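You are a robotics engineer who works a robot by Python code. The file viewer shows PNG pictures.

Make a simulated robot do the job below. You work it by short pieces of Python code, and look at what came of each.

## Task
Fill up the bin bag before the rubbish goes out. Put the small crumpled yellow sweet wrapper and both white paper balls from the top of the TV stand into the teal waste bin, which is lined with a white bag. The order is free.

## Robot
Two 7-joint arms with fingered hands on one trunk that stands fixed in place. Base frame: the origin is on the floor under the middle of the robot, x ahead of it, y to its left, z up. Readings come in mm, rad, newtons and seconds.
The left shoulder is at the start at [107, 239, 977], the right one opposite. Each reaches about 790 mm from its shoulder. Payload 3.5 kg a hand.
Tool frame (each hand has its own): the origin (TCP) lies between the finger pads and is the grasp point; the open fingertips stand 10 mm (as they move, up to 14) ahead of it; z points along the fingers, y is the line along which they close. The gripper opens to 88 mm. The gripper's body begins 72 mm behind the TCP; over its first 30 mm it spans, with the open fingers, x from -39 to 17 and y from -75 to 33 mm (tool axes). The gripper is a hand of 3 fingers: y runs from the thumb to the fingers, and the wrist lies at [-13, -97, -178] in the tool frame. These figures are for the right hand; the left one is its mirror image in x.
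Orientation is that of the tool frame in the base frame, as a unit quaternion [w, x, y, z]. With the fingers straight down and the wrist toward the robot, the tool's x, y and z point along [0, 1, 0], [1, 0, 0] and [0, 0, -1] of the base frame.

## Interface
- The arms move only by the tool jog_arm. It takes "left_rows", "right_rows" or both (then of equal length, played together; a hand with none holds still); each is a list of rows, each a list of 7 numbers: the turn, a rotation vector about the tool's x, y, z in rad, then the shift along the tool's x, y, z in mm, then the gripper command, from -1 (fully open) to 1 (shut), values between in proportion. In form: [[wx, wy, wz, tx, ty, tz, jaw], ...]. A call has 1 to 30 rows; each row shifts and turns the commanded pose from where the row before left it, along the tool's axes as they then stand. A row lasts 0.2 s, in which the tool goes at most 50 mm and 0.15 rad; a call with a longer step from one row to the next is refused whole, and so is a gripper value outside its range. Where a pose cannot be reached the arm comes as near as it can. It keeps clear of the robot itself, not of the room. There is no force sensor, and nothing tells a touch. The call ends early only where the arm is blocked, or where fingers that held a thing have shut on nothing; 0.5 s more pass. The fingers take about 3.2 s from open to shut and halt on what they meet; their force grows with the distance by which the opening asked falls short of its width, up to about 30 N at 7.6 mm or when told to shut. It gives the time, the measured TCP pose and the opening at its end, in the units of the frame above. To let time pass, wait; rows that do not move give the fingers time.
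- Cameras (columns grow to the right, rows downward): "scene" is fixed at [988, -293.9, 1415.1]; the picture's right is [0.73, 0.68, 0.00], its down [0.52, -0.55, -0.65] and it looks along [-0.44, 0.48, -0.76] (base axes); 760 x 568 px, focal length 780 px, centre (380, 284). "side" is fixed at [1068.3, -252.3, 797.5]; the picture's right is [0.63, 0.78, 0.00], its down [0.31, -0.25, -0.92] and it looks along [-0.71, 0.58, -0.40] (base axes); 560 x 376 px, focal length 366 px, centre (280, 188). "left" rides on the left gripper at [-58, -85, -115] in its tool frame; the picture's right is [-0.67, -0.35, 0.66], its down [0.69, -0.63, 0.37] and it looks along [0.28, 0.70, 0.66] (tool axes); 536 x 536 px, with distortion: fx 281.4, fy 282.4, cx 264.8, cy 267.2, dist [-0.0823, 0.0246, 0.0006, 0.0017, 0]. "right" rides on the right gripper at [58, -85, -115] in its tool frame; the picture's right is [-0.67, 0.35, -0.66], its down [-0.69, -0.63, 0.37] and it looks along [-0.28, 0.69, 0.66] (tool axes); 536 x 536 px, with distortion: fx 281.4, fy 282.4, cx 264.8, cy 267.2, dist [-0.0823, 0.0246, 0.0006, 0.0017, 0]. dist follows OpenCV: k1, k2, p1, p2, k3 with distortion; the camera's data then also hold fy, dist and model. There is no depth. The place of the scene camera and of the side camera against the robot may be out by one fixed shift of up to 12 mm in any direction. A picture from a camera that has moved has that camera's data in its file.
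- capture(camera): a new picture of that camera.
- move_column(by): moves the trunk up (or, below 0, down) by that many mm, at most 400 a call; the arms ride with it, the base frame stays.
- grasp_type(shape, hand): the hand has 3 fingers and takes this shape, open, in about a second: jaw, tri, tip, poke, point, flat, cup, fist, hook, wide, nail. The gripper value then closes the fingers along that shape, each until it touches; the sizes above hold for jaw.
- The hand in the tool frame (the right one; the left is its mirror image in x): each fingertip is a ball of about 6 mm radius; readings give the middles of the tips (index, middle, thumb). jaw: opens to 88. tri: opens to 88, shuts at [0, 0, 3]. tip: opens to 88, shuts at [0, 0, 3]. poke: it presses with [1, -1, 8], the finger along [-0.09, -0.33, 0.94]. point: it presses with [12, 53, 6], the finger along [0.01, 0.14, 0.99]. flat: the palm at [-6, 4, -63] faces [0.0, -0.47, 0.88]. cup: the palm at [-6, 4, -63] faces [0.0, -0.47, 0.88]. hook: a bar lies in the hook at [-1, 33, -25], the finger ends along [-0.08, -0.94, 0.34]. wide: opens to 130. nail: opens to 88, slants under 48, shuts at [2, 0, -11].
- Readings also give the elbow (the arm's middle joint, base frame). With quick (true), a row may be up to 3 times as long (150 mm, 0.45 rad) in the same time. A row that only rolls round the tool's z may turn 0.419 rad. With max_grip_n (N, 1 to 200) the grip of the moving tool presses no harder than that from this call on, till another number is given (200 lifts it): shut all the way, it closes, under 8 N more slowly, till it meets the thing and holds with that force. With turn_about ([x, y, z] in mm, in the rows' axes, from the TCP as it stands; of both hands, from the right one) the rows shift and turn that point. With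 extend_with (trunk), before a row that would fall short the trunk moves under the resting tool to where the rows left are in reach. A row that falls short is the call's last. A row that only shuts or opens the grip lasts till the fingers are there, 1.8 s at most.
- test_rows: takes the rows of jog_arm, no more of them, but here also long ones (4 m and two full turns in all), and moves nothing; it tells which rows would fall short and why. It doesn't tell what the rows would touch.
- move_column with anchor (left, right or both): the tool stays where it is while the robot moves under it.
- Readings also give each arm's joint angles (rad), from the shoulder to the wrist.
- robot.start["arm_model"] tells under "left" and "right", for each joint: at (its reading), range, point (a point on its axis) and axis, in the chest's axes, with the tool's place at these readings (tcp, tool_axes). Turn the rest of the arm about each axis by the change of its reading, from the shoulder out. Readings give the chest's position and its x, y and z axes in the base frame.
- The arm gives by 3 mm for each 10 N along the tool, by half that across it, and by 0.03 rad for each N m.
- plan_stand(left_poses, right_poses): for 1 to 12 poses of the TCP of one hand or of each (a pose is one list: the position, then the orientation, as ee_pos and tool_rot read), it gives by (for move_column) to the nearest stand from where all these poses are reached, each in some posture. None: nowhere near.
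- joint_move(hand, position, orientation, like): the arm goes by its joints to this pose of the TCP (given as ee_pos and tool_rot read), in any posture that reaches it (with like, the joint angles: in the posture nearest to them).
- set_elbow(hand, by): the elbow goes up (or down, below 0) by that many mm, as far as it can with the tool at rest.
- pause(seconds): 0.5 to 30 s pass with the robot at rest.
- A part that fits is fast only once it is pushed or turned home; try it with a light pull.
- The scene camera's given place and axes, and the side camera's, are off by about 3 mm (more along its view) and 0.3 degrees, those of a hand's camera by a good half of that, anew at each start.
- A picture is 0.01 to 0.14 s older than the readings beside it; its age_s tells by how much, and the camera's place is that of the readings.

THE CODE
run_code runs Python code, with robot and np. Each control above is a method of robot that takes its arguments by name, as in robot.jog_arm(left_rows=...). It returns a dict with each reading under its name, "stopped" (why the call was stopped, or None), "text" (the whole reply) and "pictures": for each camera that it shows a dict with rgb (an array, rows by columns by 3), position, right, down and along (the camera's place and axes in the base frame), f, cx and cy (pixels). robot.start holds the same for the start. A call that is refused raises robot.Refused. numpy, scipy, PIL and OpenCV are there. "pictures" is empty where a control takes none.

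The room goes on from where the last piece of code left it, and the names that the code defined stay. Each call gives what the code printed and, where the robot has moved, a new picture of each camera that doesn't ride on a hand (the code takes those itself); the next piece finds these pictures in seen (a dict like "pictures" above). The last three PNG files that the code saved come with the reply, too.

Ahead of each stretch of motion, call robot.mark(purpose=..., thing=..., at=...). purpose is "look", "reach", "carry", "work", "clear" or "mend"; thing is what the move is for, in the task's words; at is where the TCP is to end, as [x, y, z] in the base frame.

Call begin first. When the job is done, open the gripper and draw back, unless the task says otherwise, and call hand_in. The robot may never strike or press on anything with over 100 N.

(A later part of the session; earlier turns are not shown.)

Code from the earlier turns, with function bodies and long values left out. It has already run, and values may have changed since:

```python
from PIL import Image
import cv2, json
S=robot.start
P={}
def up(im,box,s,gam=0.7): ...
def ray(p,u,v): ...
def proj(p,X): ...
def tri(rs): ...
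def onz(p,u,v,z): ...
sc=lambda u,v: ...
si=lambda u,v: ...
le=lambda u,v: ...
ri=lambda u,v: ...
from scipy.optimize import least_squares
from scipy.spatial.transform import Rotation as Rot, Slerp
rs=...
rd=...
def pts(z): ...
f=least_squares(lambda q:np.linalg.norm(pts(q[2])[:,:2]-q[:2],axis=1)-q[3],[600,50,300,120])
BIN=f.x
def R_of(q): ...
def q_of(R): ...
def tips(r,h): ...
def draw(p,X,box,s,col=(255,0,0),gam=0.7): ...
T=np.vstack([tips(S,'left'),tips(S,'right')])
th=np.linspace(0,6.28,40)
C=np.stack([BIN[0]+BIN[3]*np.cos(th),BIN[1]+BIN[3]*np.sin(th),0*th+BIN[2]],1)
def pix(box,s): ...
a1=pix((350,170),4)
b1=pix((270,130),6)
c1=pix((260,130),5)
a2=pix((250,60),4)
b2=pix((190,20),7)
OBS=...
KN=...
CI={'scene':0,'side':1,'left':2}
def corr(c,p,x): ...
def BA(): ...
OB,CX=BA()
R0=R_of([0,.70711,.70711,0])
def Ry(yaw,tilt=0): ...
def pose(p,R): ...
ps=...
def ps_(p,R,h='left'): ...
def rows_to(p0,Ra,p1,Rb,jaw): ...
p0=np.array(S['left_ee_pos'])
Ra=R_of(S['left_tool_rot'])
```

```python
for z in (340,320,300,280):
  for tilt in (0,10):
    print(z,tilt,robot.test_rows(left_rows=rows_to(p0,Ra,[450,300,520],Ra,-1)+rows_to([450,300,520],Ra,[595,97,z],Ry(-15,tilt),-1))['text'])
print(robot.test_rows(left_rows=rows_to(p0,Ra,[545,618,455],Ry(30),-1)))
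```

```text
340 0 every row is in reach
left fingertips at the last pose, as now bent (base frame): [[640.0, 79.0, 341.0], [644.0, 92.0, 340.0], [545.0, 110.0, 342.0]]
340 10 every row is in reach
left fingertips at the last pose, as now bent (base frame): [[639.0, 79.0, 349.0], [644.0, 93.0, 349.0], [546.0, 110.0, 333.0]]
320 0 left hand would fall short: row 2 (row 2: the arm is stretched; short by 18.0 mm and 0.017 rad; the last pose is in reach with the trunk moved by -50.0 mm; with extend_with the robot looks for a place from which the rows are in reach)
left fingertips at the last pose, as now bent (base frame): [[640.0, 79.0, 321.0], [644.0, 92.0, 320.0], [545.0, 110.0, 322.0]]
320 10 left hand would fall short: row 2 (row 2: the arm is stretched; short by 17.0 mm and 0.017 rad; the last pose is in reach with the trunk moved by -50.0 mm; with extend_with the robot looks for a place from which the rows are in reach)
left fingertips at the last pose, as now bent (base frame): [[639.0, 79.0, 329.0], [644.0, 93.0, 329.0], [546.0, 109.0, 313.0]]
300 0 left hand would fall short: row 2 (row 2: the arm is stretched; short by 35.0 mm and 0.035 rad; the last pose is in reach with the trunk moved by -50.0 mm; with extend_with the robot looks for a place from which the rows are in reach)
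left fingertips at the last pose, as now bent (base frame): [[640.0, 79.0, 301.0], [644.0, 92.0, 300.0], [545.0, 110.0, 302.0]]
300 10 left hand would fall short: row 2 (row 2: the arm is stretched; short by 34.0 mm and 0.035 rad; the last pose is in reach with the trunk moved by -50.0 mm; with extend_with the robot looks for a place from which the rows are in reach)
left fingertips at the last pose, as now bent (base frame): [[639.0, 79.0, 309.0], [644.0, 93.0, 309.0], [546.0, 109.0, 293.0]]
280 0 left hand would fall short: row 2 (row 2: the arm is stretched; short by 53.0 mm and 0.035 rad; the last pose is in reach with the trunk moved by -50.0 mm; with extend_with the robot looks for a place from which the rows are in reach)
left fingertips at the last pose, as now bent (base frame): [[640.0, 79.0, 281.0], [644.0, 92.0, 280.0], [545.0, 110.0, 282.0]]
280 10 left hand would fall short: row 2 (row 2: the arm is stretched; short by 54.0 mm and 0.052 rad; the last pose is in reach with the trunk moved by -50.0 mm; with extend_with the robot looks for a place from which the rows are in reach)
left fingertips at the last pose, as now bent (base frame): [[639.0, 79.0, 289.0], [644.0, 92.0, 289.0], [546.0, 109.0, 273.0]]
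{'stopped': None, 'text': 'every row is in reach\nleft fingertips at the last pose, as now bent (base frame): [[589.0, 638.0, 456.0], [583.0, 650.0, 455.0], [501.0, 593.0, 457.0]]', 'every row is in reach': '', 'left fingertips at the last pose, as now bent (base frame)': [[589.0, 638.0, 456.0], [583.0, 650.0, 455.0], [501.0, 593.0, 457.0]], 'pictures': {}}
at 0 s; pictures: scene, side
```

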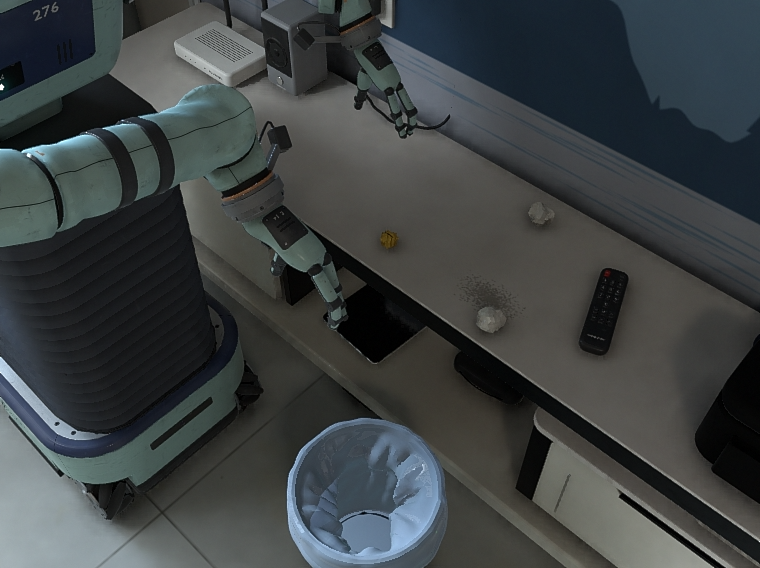

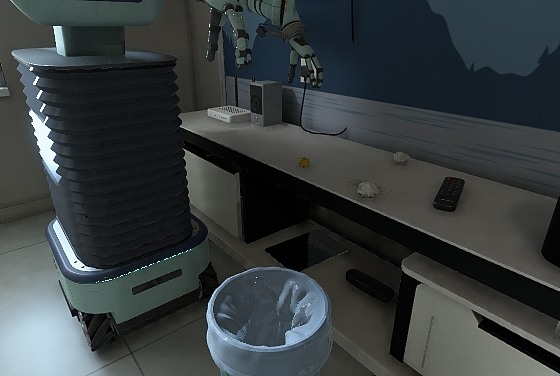

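```python
robot.mark(purpose="reach",thing="small crumpled yellow sweet wrapper",at=[382,388,471])
r=robot.move_column(by=-60);print(r['text'])
cur=r
def state(): return np.array(cur['left_ee_pos'],float),R_of(cur['left_tool_rot'])
p0,Ra=state()
for z in (300,280,260):
    print(z,robot.test_rows(left_rows=rows_to(p0,Ra,[450,300,520],Ra,-1)+rows_to([450,300,520],Ra,[595,97,z],Ry(-15),-1))['text'])
L1=robot.capture(camera='left')['pictures']['left']
Image.fromarray(draw(L1,np.array(list(OB.values())),(0,0,536,536),2)).save('a.png')
```

```text
t: 1.3
left_ee_pos: [324.1, 427.4, 607.9]
left_tool_rot: [0.002, 0.707, 0.707, -0.001]
left_opening: 87.7
left_shape: jaw
left_fingertips: [[-5.4, 49.0, 2.3], [9.1, 50.3, 2.9], [-0.2, -50.4, 1.1]]
left_joint angles: [-0.871, 0.997, 0.716, 2.471, 1.061, -0.7, 0.614]
left_elbow: [-37.4, 482.1, 897.5]
right_ee_pos: [556.5, 56.6, 699.1]
right_tool_rot: [0.0, 0.707, 0.707, 0.0]
right_opening: 87.4
right_shape: jaw
right_fingertips: [[5.4, 49.6, 1.3], [-8.5, 49.9, 2.9], [-0.1, -50.3, 2.0]]
right_joint angles: [2.412, 0.559, -1.81, 1.885, -2.423, 1.489, -1.588]
right_elbow: [466.4, -213.5, 1011.6]
trunk travel left (down, up): [-17.0, 437.0]
chest position: [117.7, 1.2, 907.1]
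chest axes: [[0.8771, -0.0008, -0.4803], [0.0, 1.0, -0.0016], [0.4803, 0.0014, 0.8771]]
300 every row is in reach
left fingertips at the last pose, as now bent (base frame): [[640.0, 82.0, 297.0], [645.0, 95.0, 296.0], [546.0, 112.0, 298.0]]
280 every row is in reach
left fingertips at the last pose, as now bent (base frame): [[640.0, 82.0, 277.0], [645.0, 95.0, 276.0], [546.0, 112.0, 278.0]]
260 every row is in reach
left fingertips at the last pose, as now bent (base frame): [[640.0, 82.0, 257.0], [645.0, 95.0, 256.0], [546.0, 112.0, 258.0]]
at 1 s; pictures: scene, side, a.png
```

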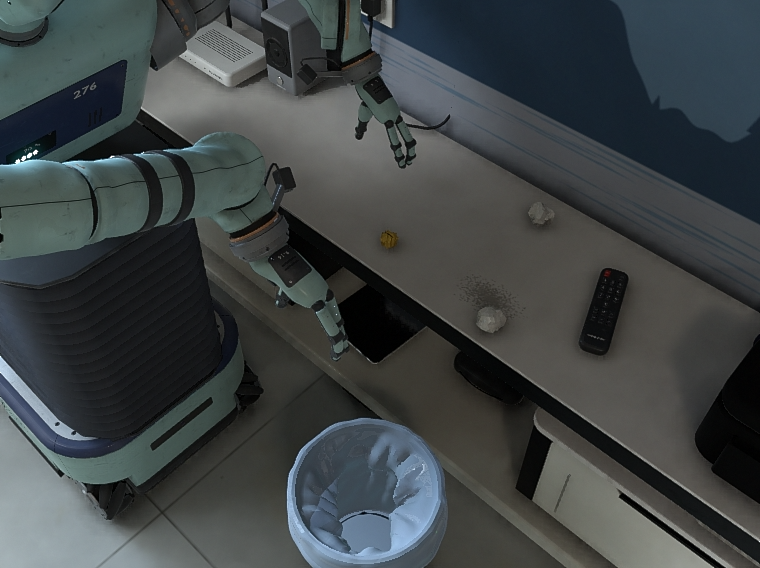

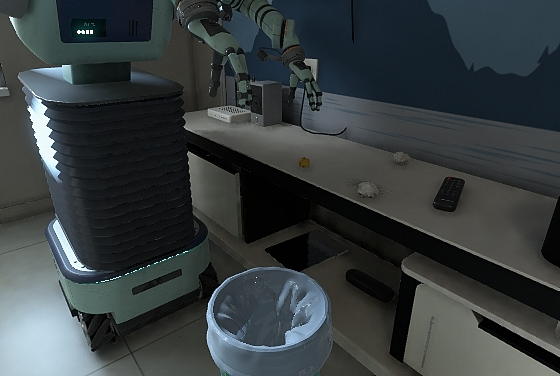

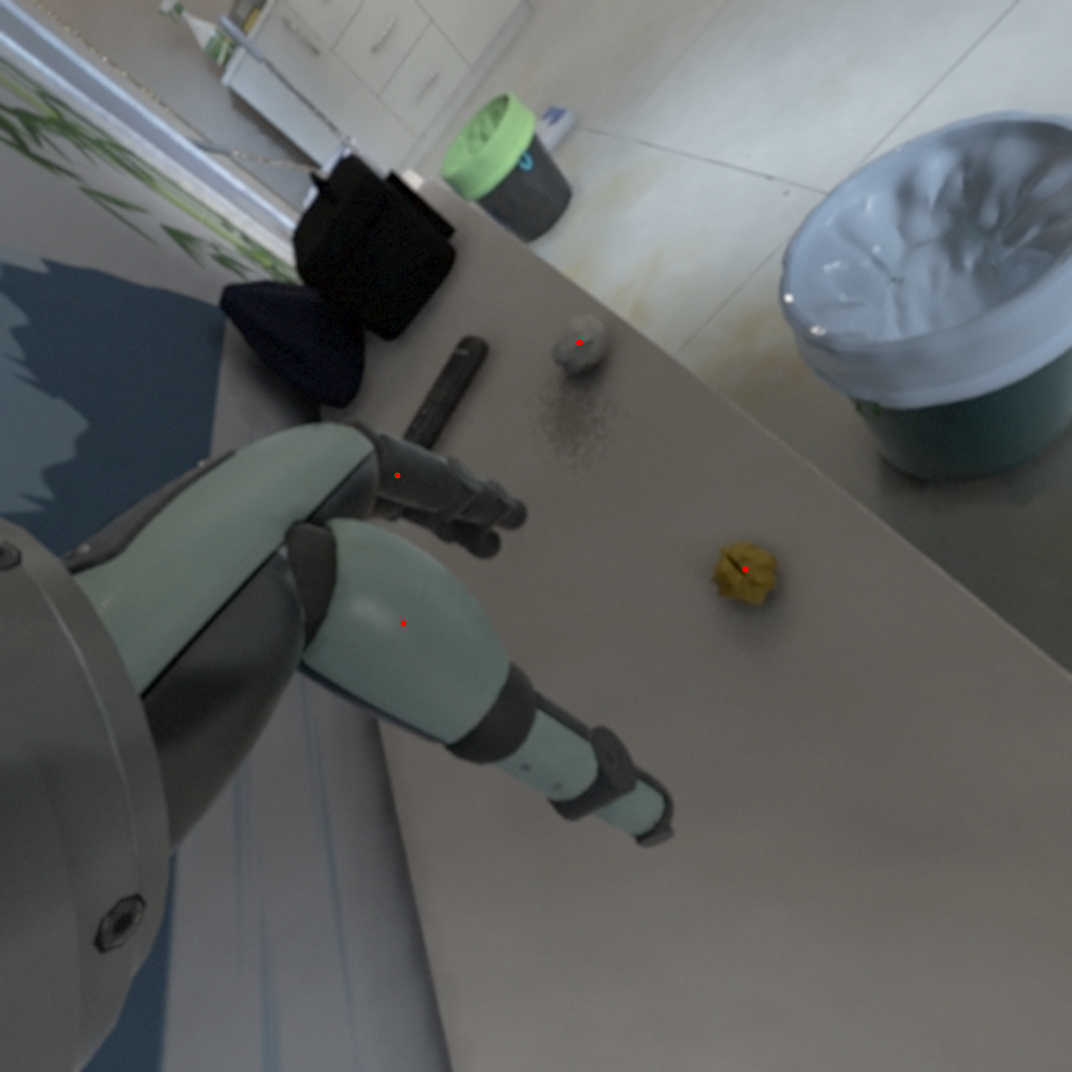

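```python
from scipy.interpolate import BSpline
KEY='left fingertips at the last pose, as now bent (base frame)'
def cmdpose():
    def ft(t): return np.mean(robot.test_rows(left_rows=[[0,0,0,*t,-1]])[KEY],0)
    c=ft([0,0,0]);ay=(ft([0,1500,0])-c)/1500;az=-(ft([0,0,-1500])-c)/1500
    R=Rot.align_vectors([ay,az],[[0,1,0],[0,0,1]])[0]
    return c-R.apply(np.mean(cur['left_fingertips'],0)),R
def jaw(mm): return float(np.clip(1-2*mm/88,-1,1))
def plan(ctrl,R1,j0,j1,step=42,start=None,jspan=(0,1),n=None,ramp=2.0):
    p0,Ra=start if start is not None else cmdpose()
    c=np.vstack([p0]+[np.array(x,float) for x in ctrl]);k=min(2,len(c)-1)
    t=np.r_[[0]*k,np.linspace(0,1,len(c)-k+1),[1]*k]
    X=BSpline(t,c,k)(np.linspace(0,1,600));s=np.r_[0,np.cumsum(np.linalg.norm(np.diff(X,axis=0),axis=1))]
    ang=(Ra.inv()*R1).magnitude()
    for m in range(n or 1,31):
        i=np.arange(m)+.5;w=np.minimum(1,np.minimum(i+.3,m-i+.1)/ramp);w/=w.sum()
        if w.max()*s[-1]<=step and w.max()*ang<=0.13: break
    u=np.clip(np.cumsum(w),0,1);sl=Slerp([0,1],Rot.concatenate([Ra,R1]))
    rows=[];path=[];p,R=p0,Ra
    for a in u:
        q=np.array([np.interp(a*s[-1],s,X[:,d]) for d in range(3)]);Q=sl(a)
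        b=np.clip((a-jspan[0])/(jspan[1]-jspan[0]),0,1)
        rows+=rows_to(p,R,q,Q,j0+(j1-j0)*b);p,R=q,Q;path.append(q)
    return [[float(v) for v in r] for r in rows],np.array(path)
def run(rows,**k):
    global cur
    cur=robot.jog_arm(left_rows=rows,**k)
    print({x:cur.get(x) for x in ('t','stopped','left_ee_pos','left_tool_rot','left_opening','left_fingertips','left_elbow','left_joint angles','right_ee_pos')})
    return cur
cp=cmdpose();print(cp[0],q_of(cp[1]))
rows,path=plan([[382,389,560],[382,389,515]],Ry(0),-1,jaw(58),step=35)
print(path.round(0),robot.test_rows(left_rows=rows)['text'])
run(rows)
L2=robot.capture(camera='left')['pictures']['left']
Image.fromarray(draw(L2,np.vstack([list(OB.values()),tips(cur,'left')]),(150,100,450,450),3.5)).save('a.png')
```

```text
[324.0317932  429.18980127 608.10077007] [np.float64(0.00023570206397726065), np.float64(0.7075779888962517), np.float64(0.7066351806403427), np.float64(-0.000235702063977241)]
[[331. 424. 602.]
 [347. 413. 586.]
 [363. 402. 567.]
 [376. 393. 544.]
 [382. 389. 523.]
 [382. 389. 515.]] every row is in reach
left fingertips at the last pose, as now bent (base frame): [[431.0, 384.0, 513.0], [432.0, 398.0, 512.0], [332.0, 389.0, 514.0]]
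{'t': 3.7, 'stopped': None, 'left_ee_pos': [382.3, 389.9, 515.1], 'left_tool_rot': [0.002, 0.708, 0.707, -0.002], 'left_opening': 59.4, 'left_fingertips': [[-4.5, 34.5, 3.3], [9.0, 34.5, 2.6], [0.2, -34.6, 3.3]], 'left_elbow': [19.2, 492.0, 779.2], 'left_joint angles': [-0.351, 0.981, 0.208, 2.314, 0.735, -0.897, 0.834], 'right_ee_pos': [556.4, 56.8, 697.8]}
at 4 s; pictures: scene, side, a.png
```

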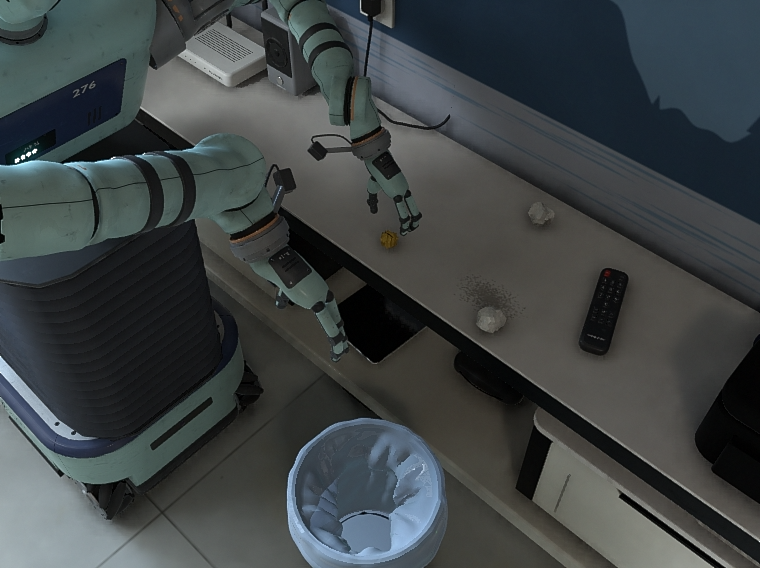

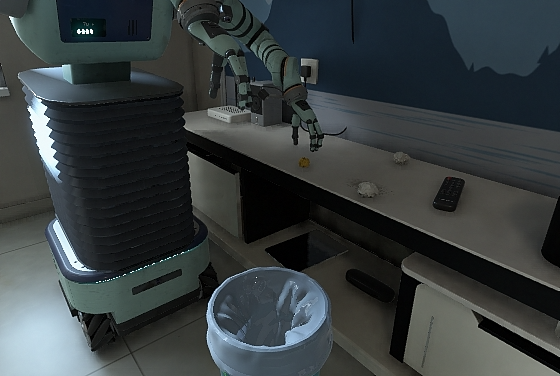

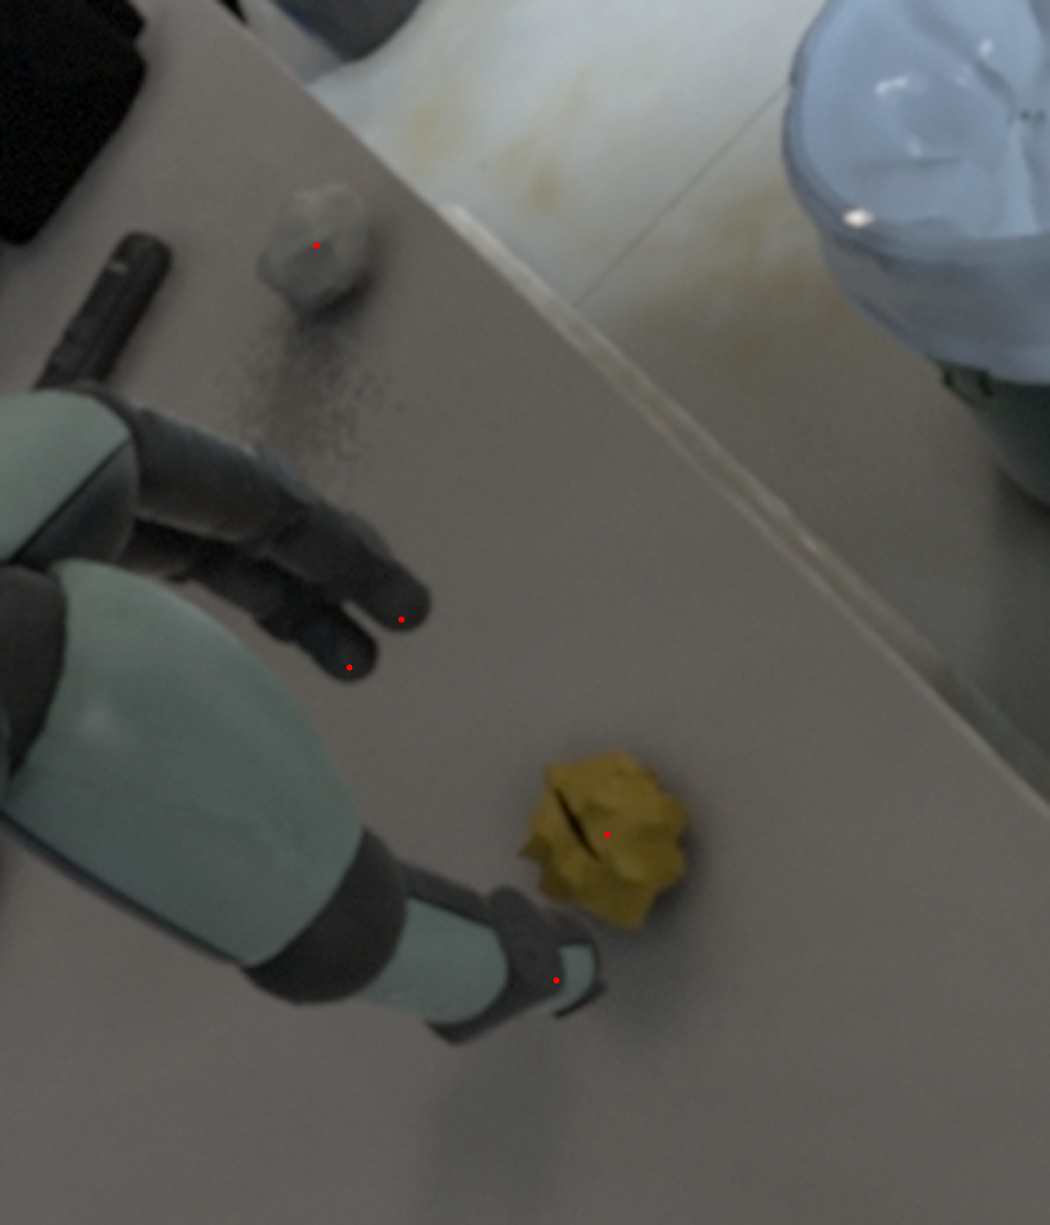

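```python
a3=pix((150,100),3.5);a4=pix((0,0),2)
OBS+=[('left',L2,'wr',a3(610,838)),('left',L2,'b1',a3(315,247)),('left',L1,'wr',a4(746,573)),('left',L1,'b1',a4(581,344))]
OB,CX=BA()
g=OB['wr']+[0,-1.5,1.2]
robot.mark(purpose="reach",thing="small crumpled yellow sweet wrapper",at=g.tolist())
rows,path=plan([g],Ry(0),jaw(58),jaw(50),step=20)
print(path.round(1))
run(rows+[[0,0,0,0,0,0,1]],max_grip_n=6)
L3=robot.capture(camera='left')
print(L3.get('left_opening'));L3=L3['pictures']['left']
Image.fromarray(draw(L3,np.vstack([list(OB.values()),tips(cur,'left')]),(150,150,400,400),4)).save('a.png')
Image.fromarray(up(robot.capture(camera='side')['pictures']['side']['rgb'],(270,110,350,190),10)).save('b.png')
```

```text
b1 [613.3 366.  471.5] [1.4 1.3 1.5]
b2 [535.6 608.5 471.8] [2.8 4.7 3.6]
red [693.  569.9 471.5] [2.3 4.7 3.7]
wr [381.5 389.  467.3] [1.2 1.2 1.6]
[ 0.8  1.   1.8  0.6  0.2  0.5 -1.7  3.6 -0.2 -0.4 -0.6 -0.3 -3.6 -2.2
  2.6 -0.1 -0.2 -0.5  0.  -0.3 -0.5] maxres 1.07
[[381.8 388.5 507. ]
 [381.7 388.1 489.7]
 [381.6 387.6 474.2]
 [381.5 387.5 468.5]]
{'t': 7.4, 'stopped': None, 'left_ee_pos': [380.9, 387.3, 468.7], 'left_tool_rot': [0.002, 0.708, 0.707, -0.002], 'left_opening': 0.3, 'left_fingertips': [[-7.7, 1.6, 3.5], [10.2, 1.1, 2.2], [-0.1, -6.2, 4.1]], 'left_elbow': [23.8, 473.6, 747.6], 'left_joint angles': [-0.274, 0.901, 0.087, 2.192, 0.63, -0.817, 0.766], 'right_ee_pos': [556.5, 56.8, 697.6]}
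None
at 7 s; pictures: scene, side, a.png, b.png
```

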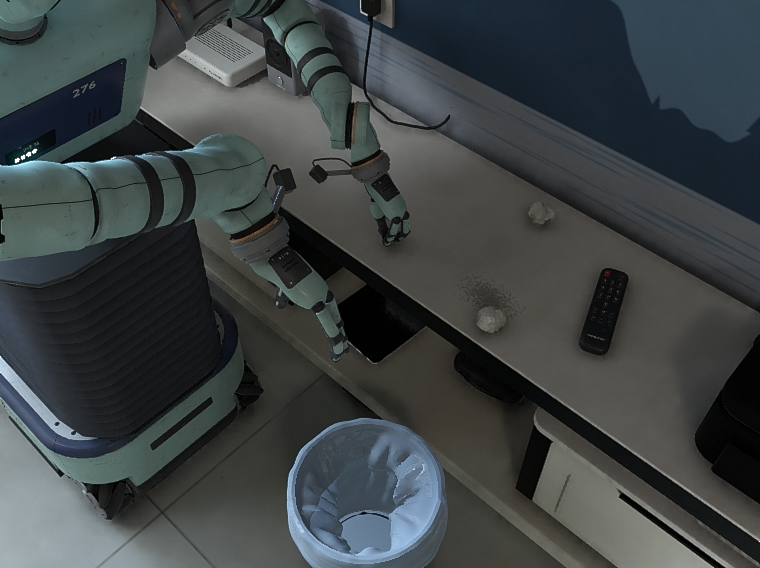

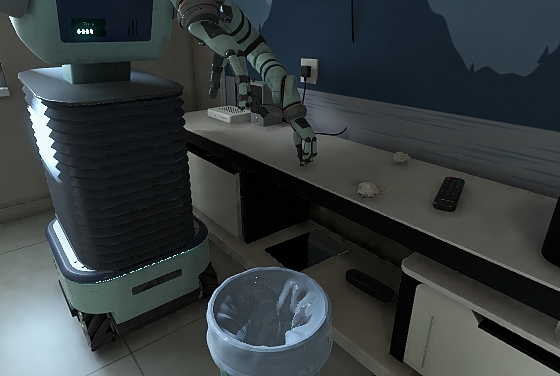

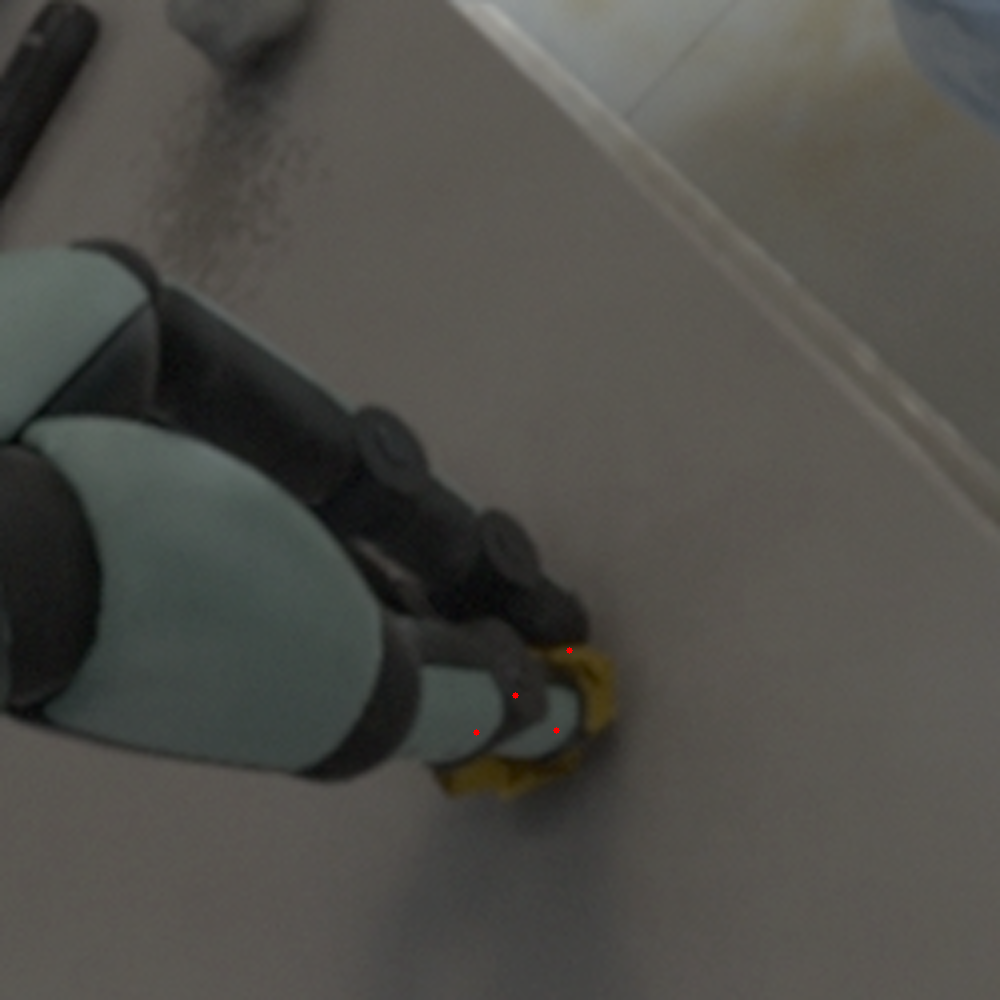

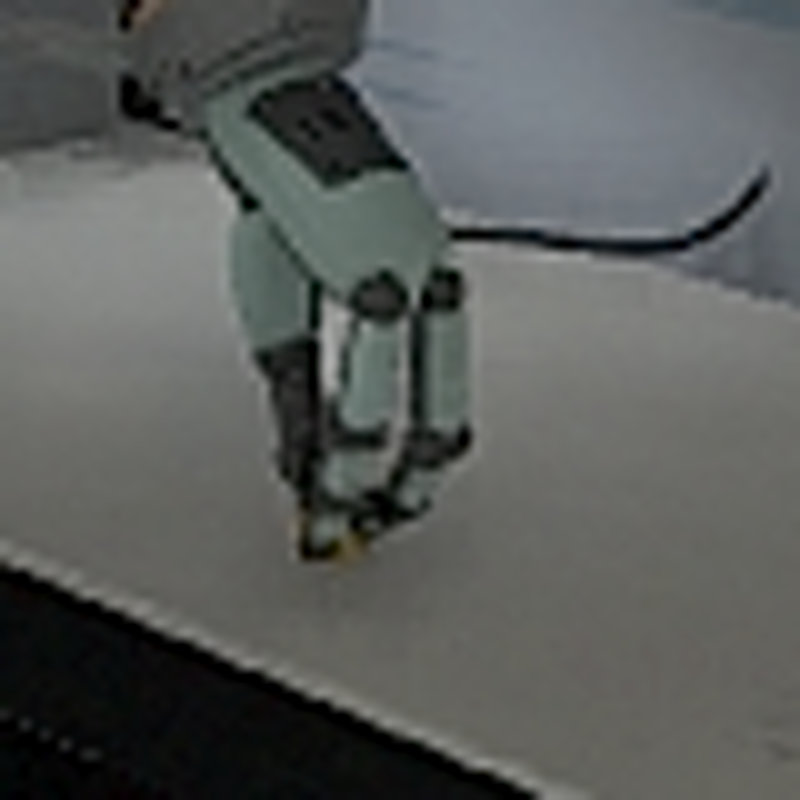

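```python
DROP=[595,97,285]
robot.mark(purpose="carry",thing="small crumpled yellow sweet wrapper",at=DROP)
rows,path=plan([[381.5,387.5,500],[390,377,515]],Ry(0),1,1,step=22)
print(path.round(1))
run(rows)
def look(boxs=(270,100,350,180),boxl=(150,150,400,400)):
    global LL
    LL=robot.capture(camera='left')['pictures']['left']
    Image.fromarray(up(LL['rgb'],boxl,900/(boxl[2]-boxl[0]))).save('a.png')
    Image.fromarray(up(robot.capture(camera='side')['pictures']['side']['rgb'],boxs,800/(boxs[2]-boxs[0]))).save('b.png')
look()
```

```text
[[382.2 386.8 477.1]
 [383.7 384.9 495.2]
 [387.7 379.9 510.2]
 [390.  377.  515. ]]
{'t': 8.5, 'stopped': None, 'left_ee_pos': [389.3, 377.3, 514.4], 'left_tool_rot': [0.002, 0.707, 0.707, -0.003], 'left_opening': 0.3, 'left_fingertips': [[-7.7, 1.6, 3.5], [10.2, 1.1, 2.2], [-0.1, -6.2, 4.1]], 'left_elbow': [31.5, 489.5, 768.0], 'left_joint angles': [-0.297, 0.967, 0.175, 2.325, 0.728, -0.958, 0.866], 'right_ee_pos': [556.6, 56.9, 697.5]}
at 9 s; pictures: scene, side, a.png, b.png
```

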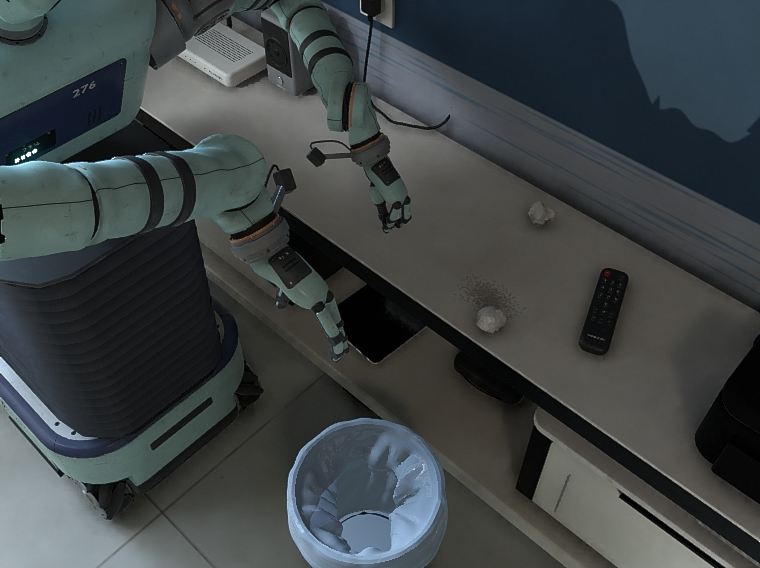

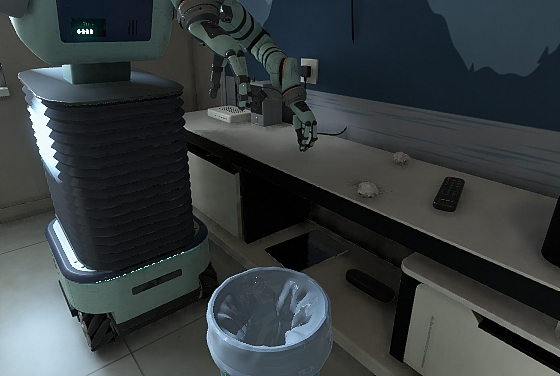

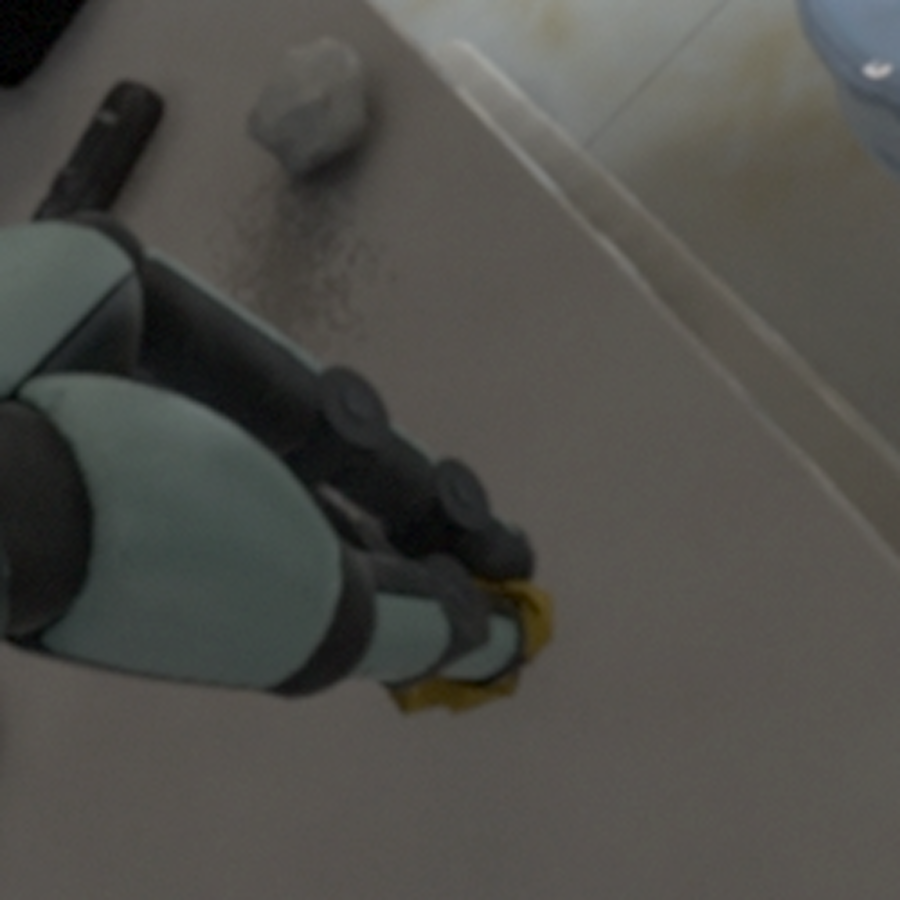

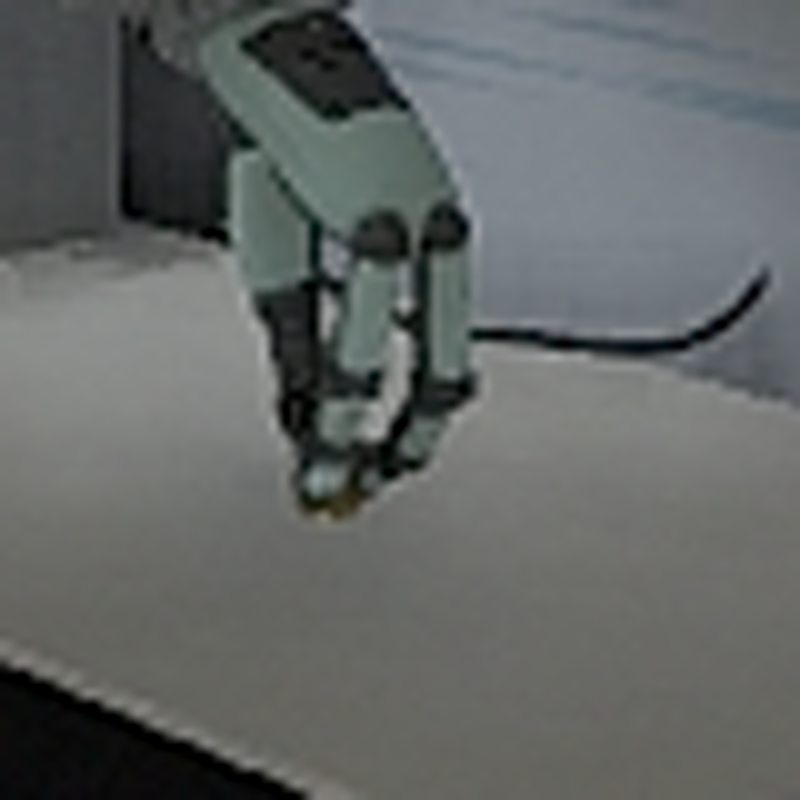

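```python
RB0=robot.capture(camera='right')['pictures']['right']
rows,path=plan([[470,270,535],[595,97,440],DROP],Ry(-15),1,1,step=42)
print(path.round(0));t=robot.test_rows(left_rows=rows)['text'];print(t)
if t.startswith('every'):
    run(rows)
    look((190,190,370,370),(0,0,536,536))
    Image.fromarray(up(RB0['rgb'],(0,220,220,460),4)).save('c.png')
```

```text
[[400. 364. 517.]
 [421. 336. 520.]
 [444. 304. 521.]
 [467. 273. 518.]
 [490. 241. 511.]
 [513. 211. 501.]
 [534. 181. 486.]
 [554. 154. 466.]
 [570. 131. 438.]
 [582. 115. 404.]
 [590. 105. 367.]
 [594.  99. 328.]
 [595.  97. 297.]
 [595.  97. 285.]]
every row is in reach
left fingertips at the last pose, as now bent (base frame): [[594.0, 89.0, 282.0], [598.0, 107.0, 282.0], [588.0, 99.0, 281.0]]
{'t': 11.7, 'stopped': None, 'left_ee_pos': [595.1, 95.5, 284.5], 'left_tool_rot': [0.001, 0.792, 0.61, -0.002], 'left_opening': 0.3, 'left_fingertips': [[-5.0, 3.4, 3.9], [8.9, 2.6, 3.0], [2.0, -5.6, 4.0]], 'left_elbow': [300.5, 272.0, 620.1], 'left_joint angles': [0.88, 0.297, -0.709, 0.951, 0.183, -0.627, 0.883], 'right_ee_pos': [556.5, 56.5, 697.7]}
at 12 s; pictures: scene, side, a.png, b.png, c.png
```

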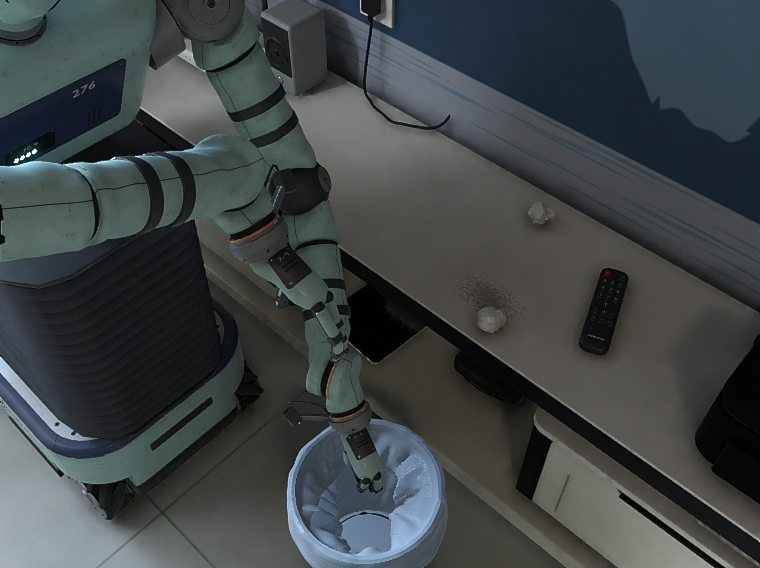

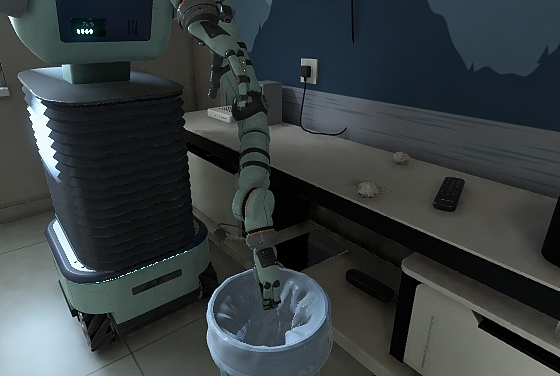

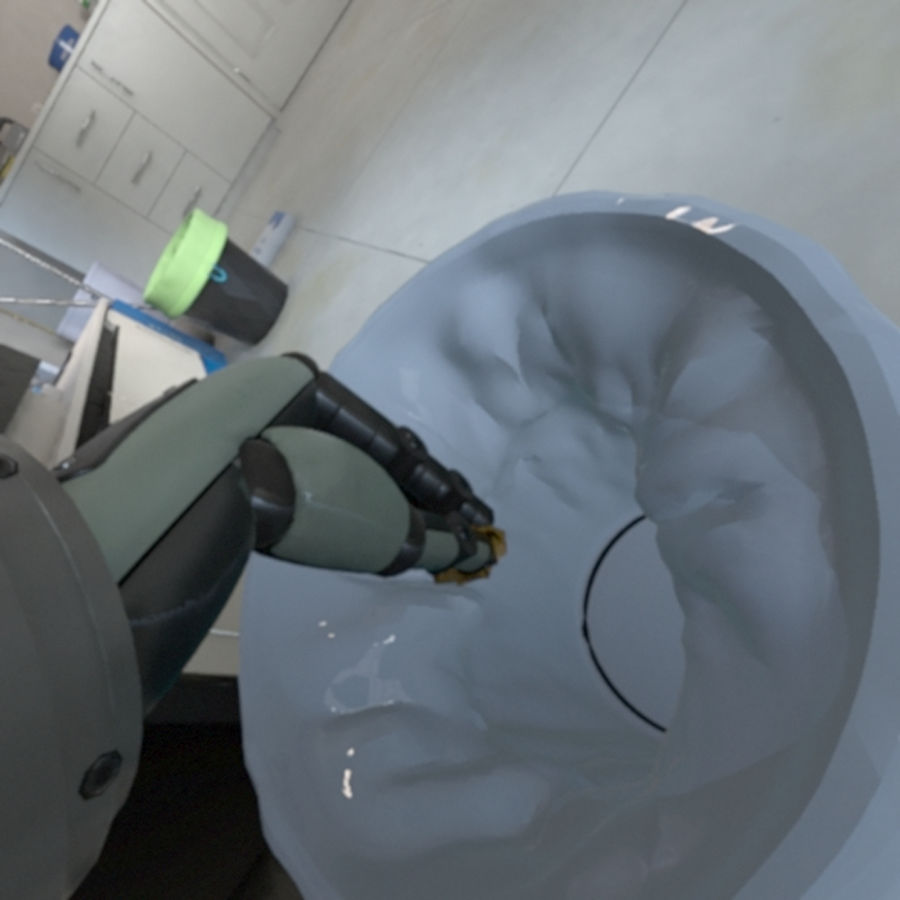

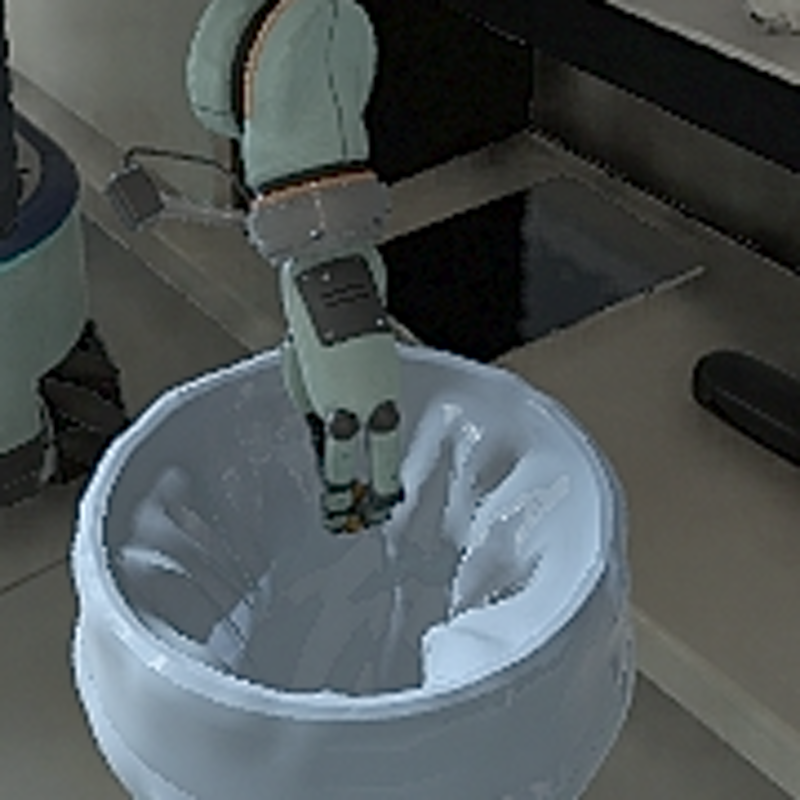

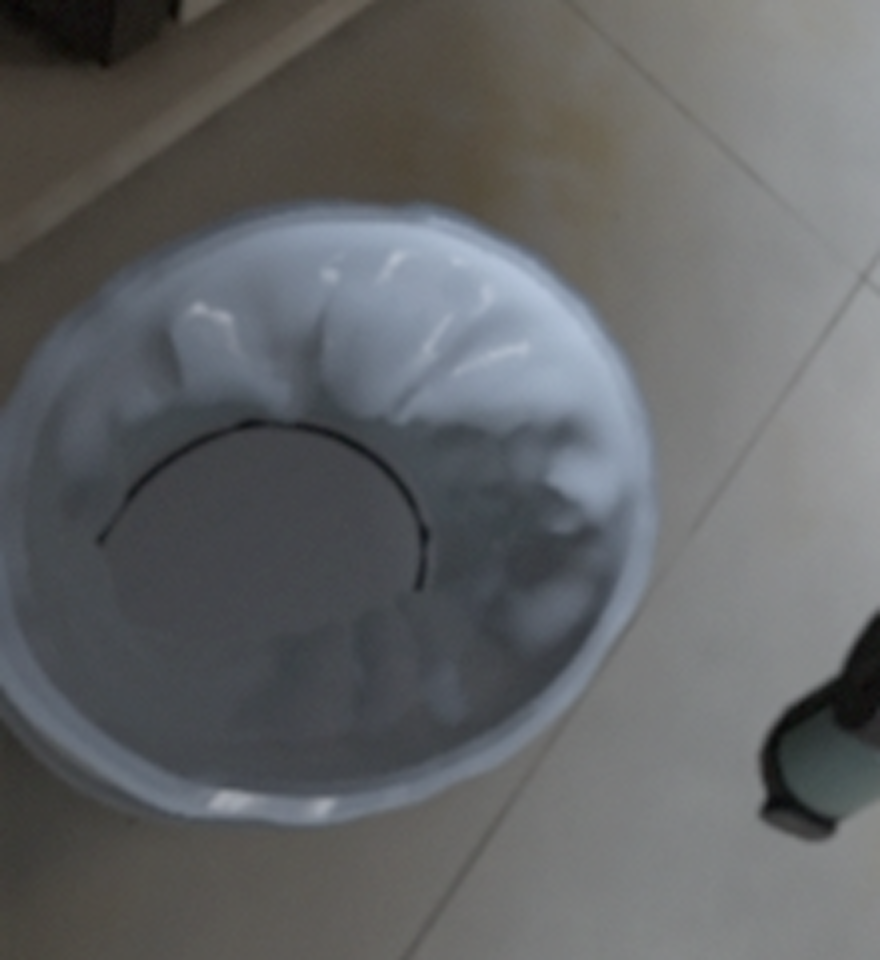

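```python
robot.mark(purpose="clear",thing="small crumpled yellow sweet wrapper",at=DROP)
run([[0,0,0,0,0,0,jaw(72)]])
look((190,190,370,370),(0,0,536,536))
Image.fromarray(up(robot.capture(camera='scene')['pictures']['scene']['rgb'],(270,400,470,568),4)).save('c.png')
```

```text
{'t': 13.3, 'stopped': None, 'left_ee_pos': [595.0, 95.8, 284.5], 'left_tool_rot': [0.0, 0.792, 0.611, -0.002], 'left_opening': 72.7, 'left_fingertips': [[-4.7, 41.1, 4.4], [8.9, 41.7, 2.8], [0.0, -41.2, 2.5]], 'left_elbow': [300.5, 272.0, 620.1], 'left_joint angles': [0.878, 0.297, -0.709, 0.953, 0.183, -0.627, 0.885], 'right_ee_pos': [556.6, 56.5, 697.6]}
at 14 s; pictures: scene, side, a.png, b.png, c.png
```

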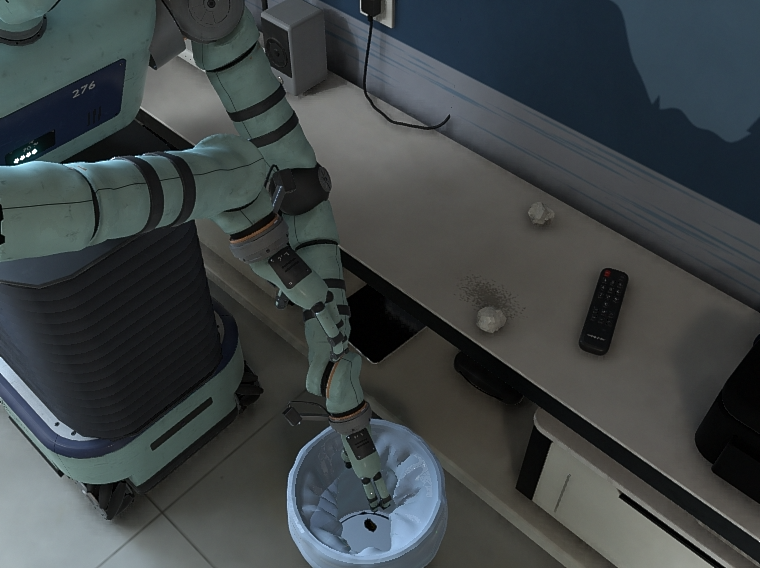

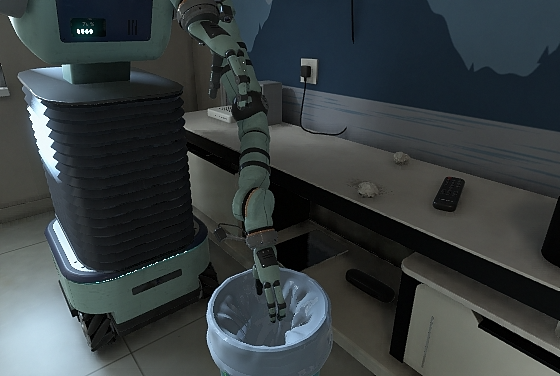

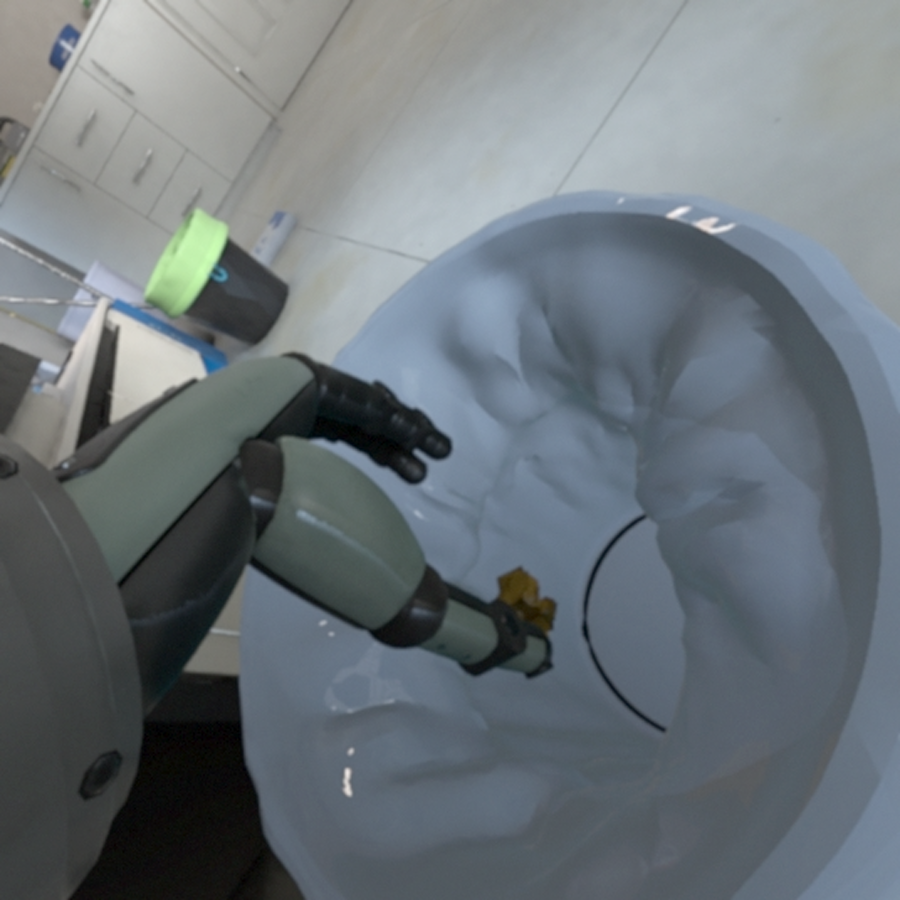

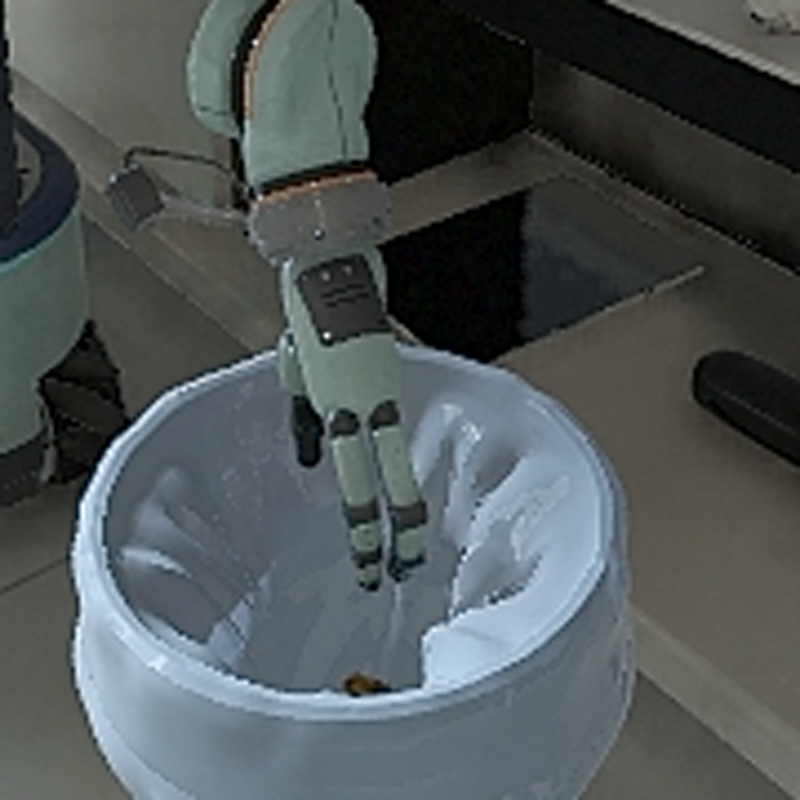

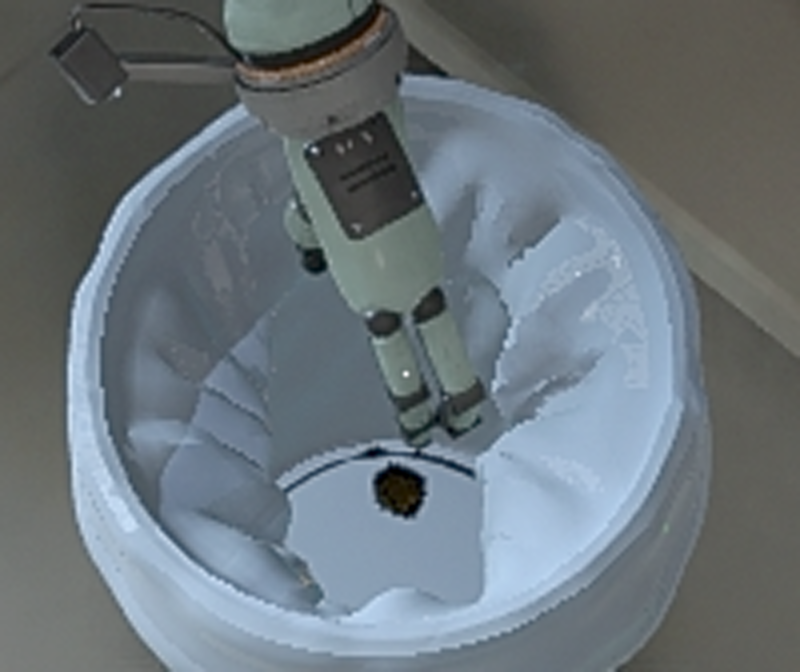

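```python
look((190,190,370,370),(236,236,536,536))
Image.fromarray(up(robot.capture(camera='right')['pictures']['right']['rgb'],(0,220,220,460),4)).save('c.png')
for z in (20,100,200): print(onz(corr('scene',P['scene'],CX),370,523,z))
```

```text
[564.7313773 143.4907284  20.       ]
[589.04330894 118.51643214 100.        ]
[619.43322349  87.29856183 200.        ]
at 16 s; pictures: a.png, b.png, c.png
```

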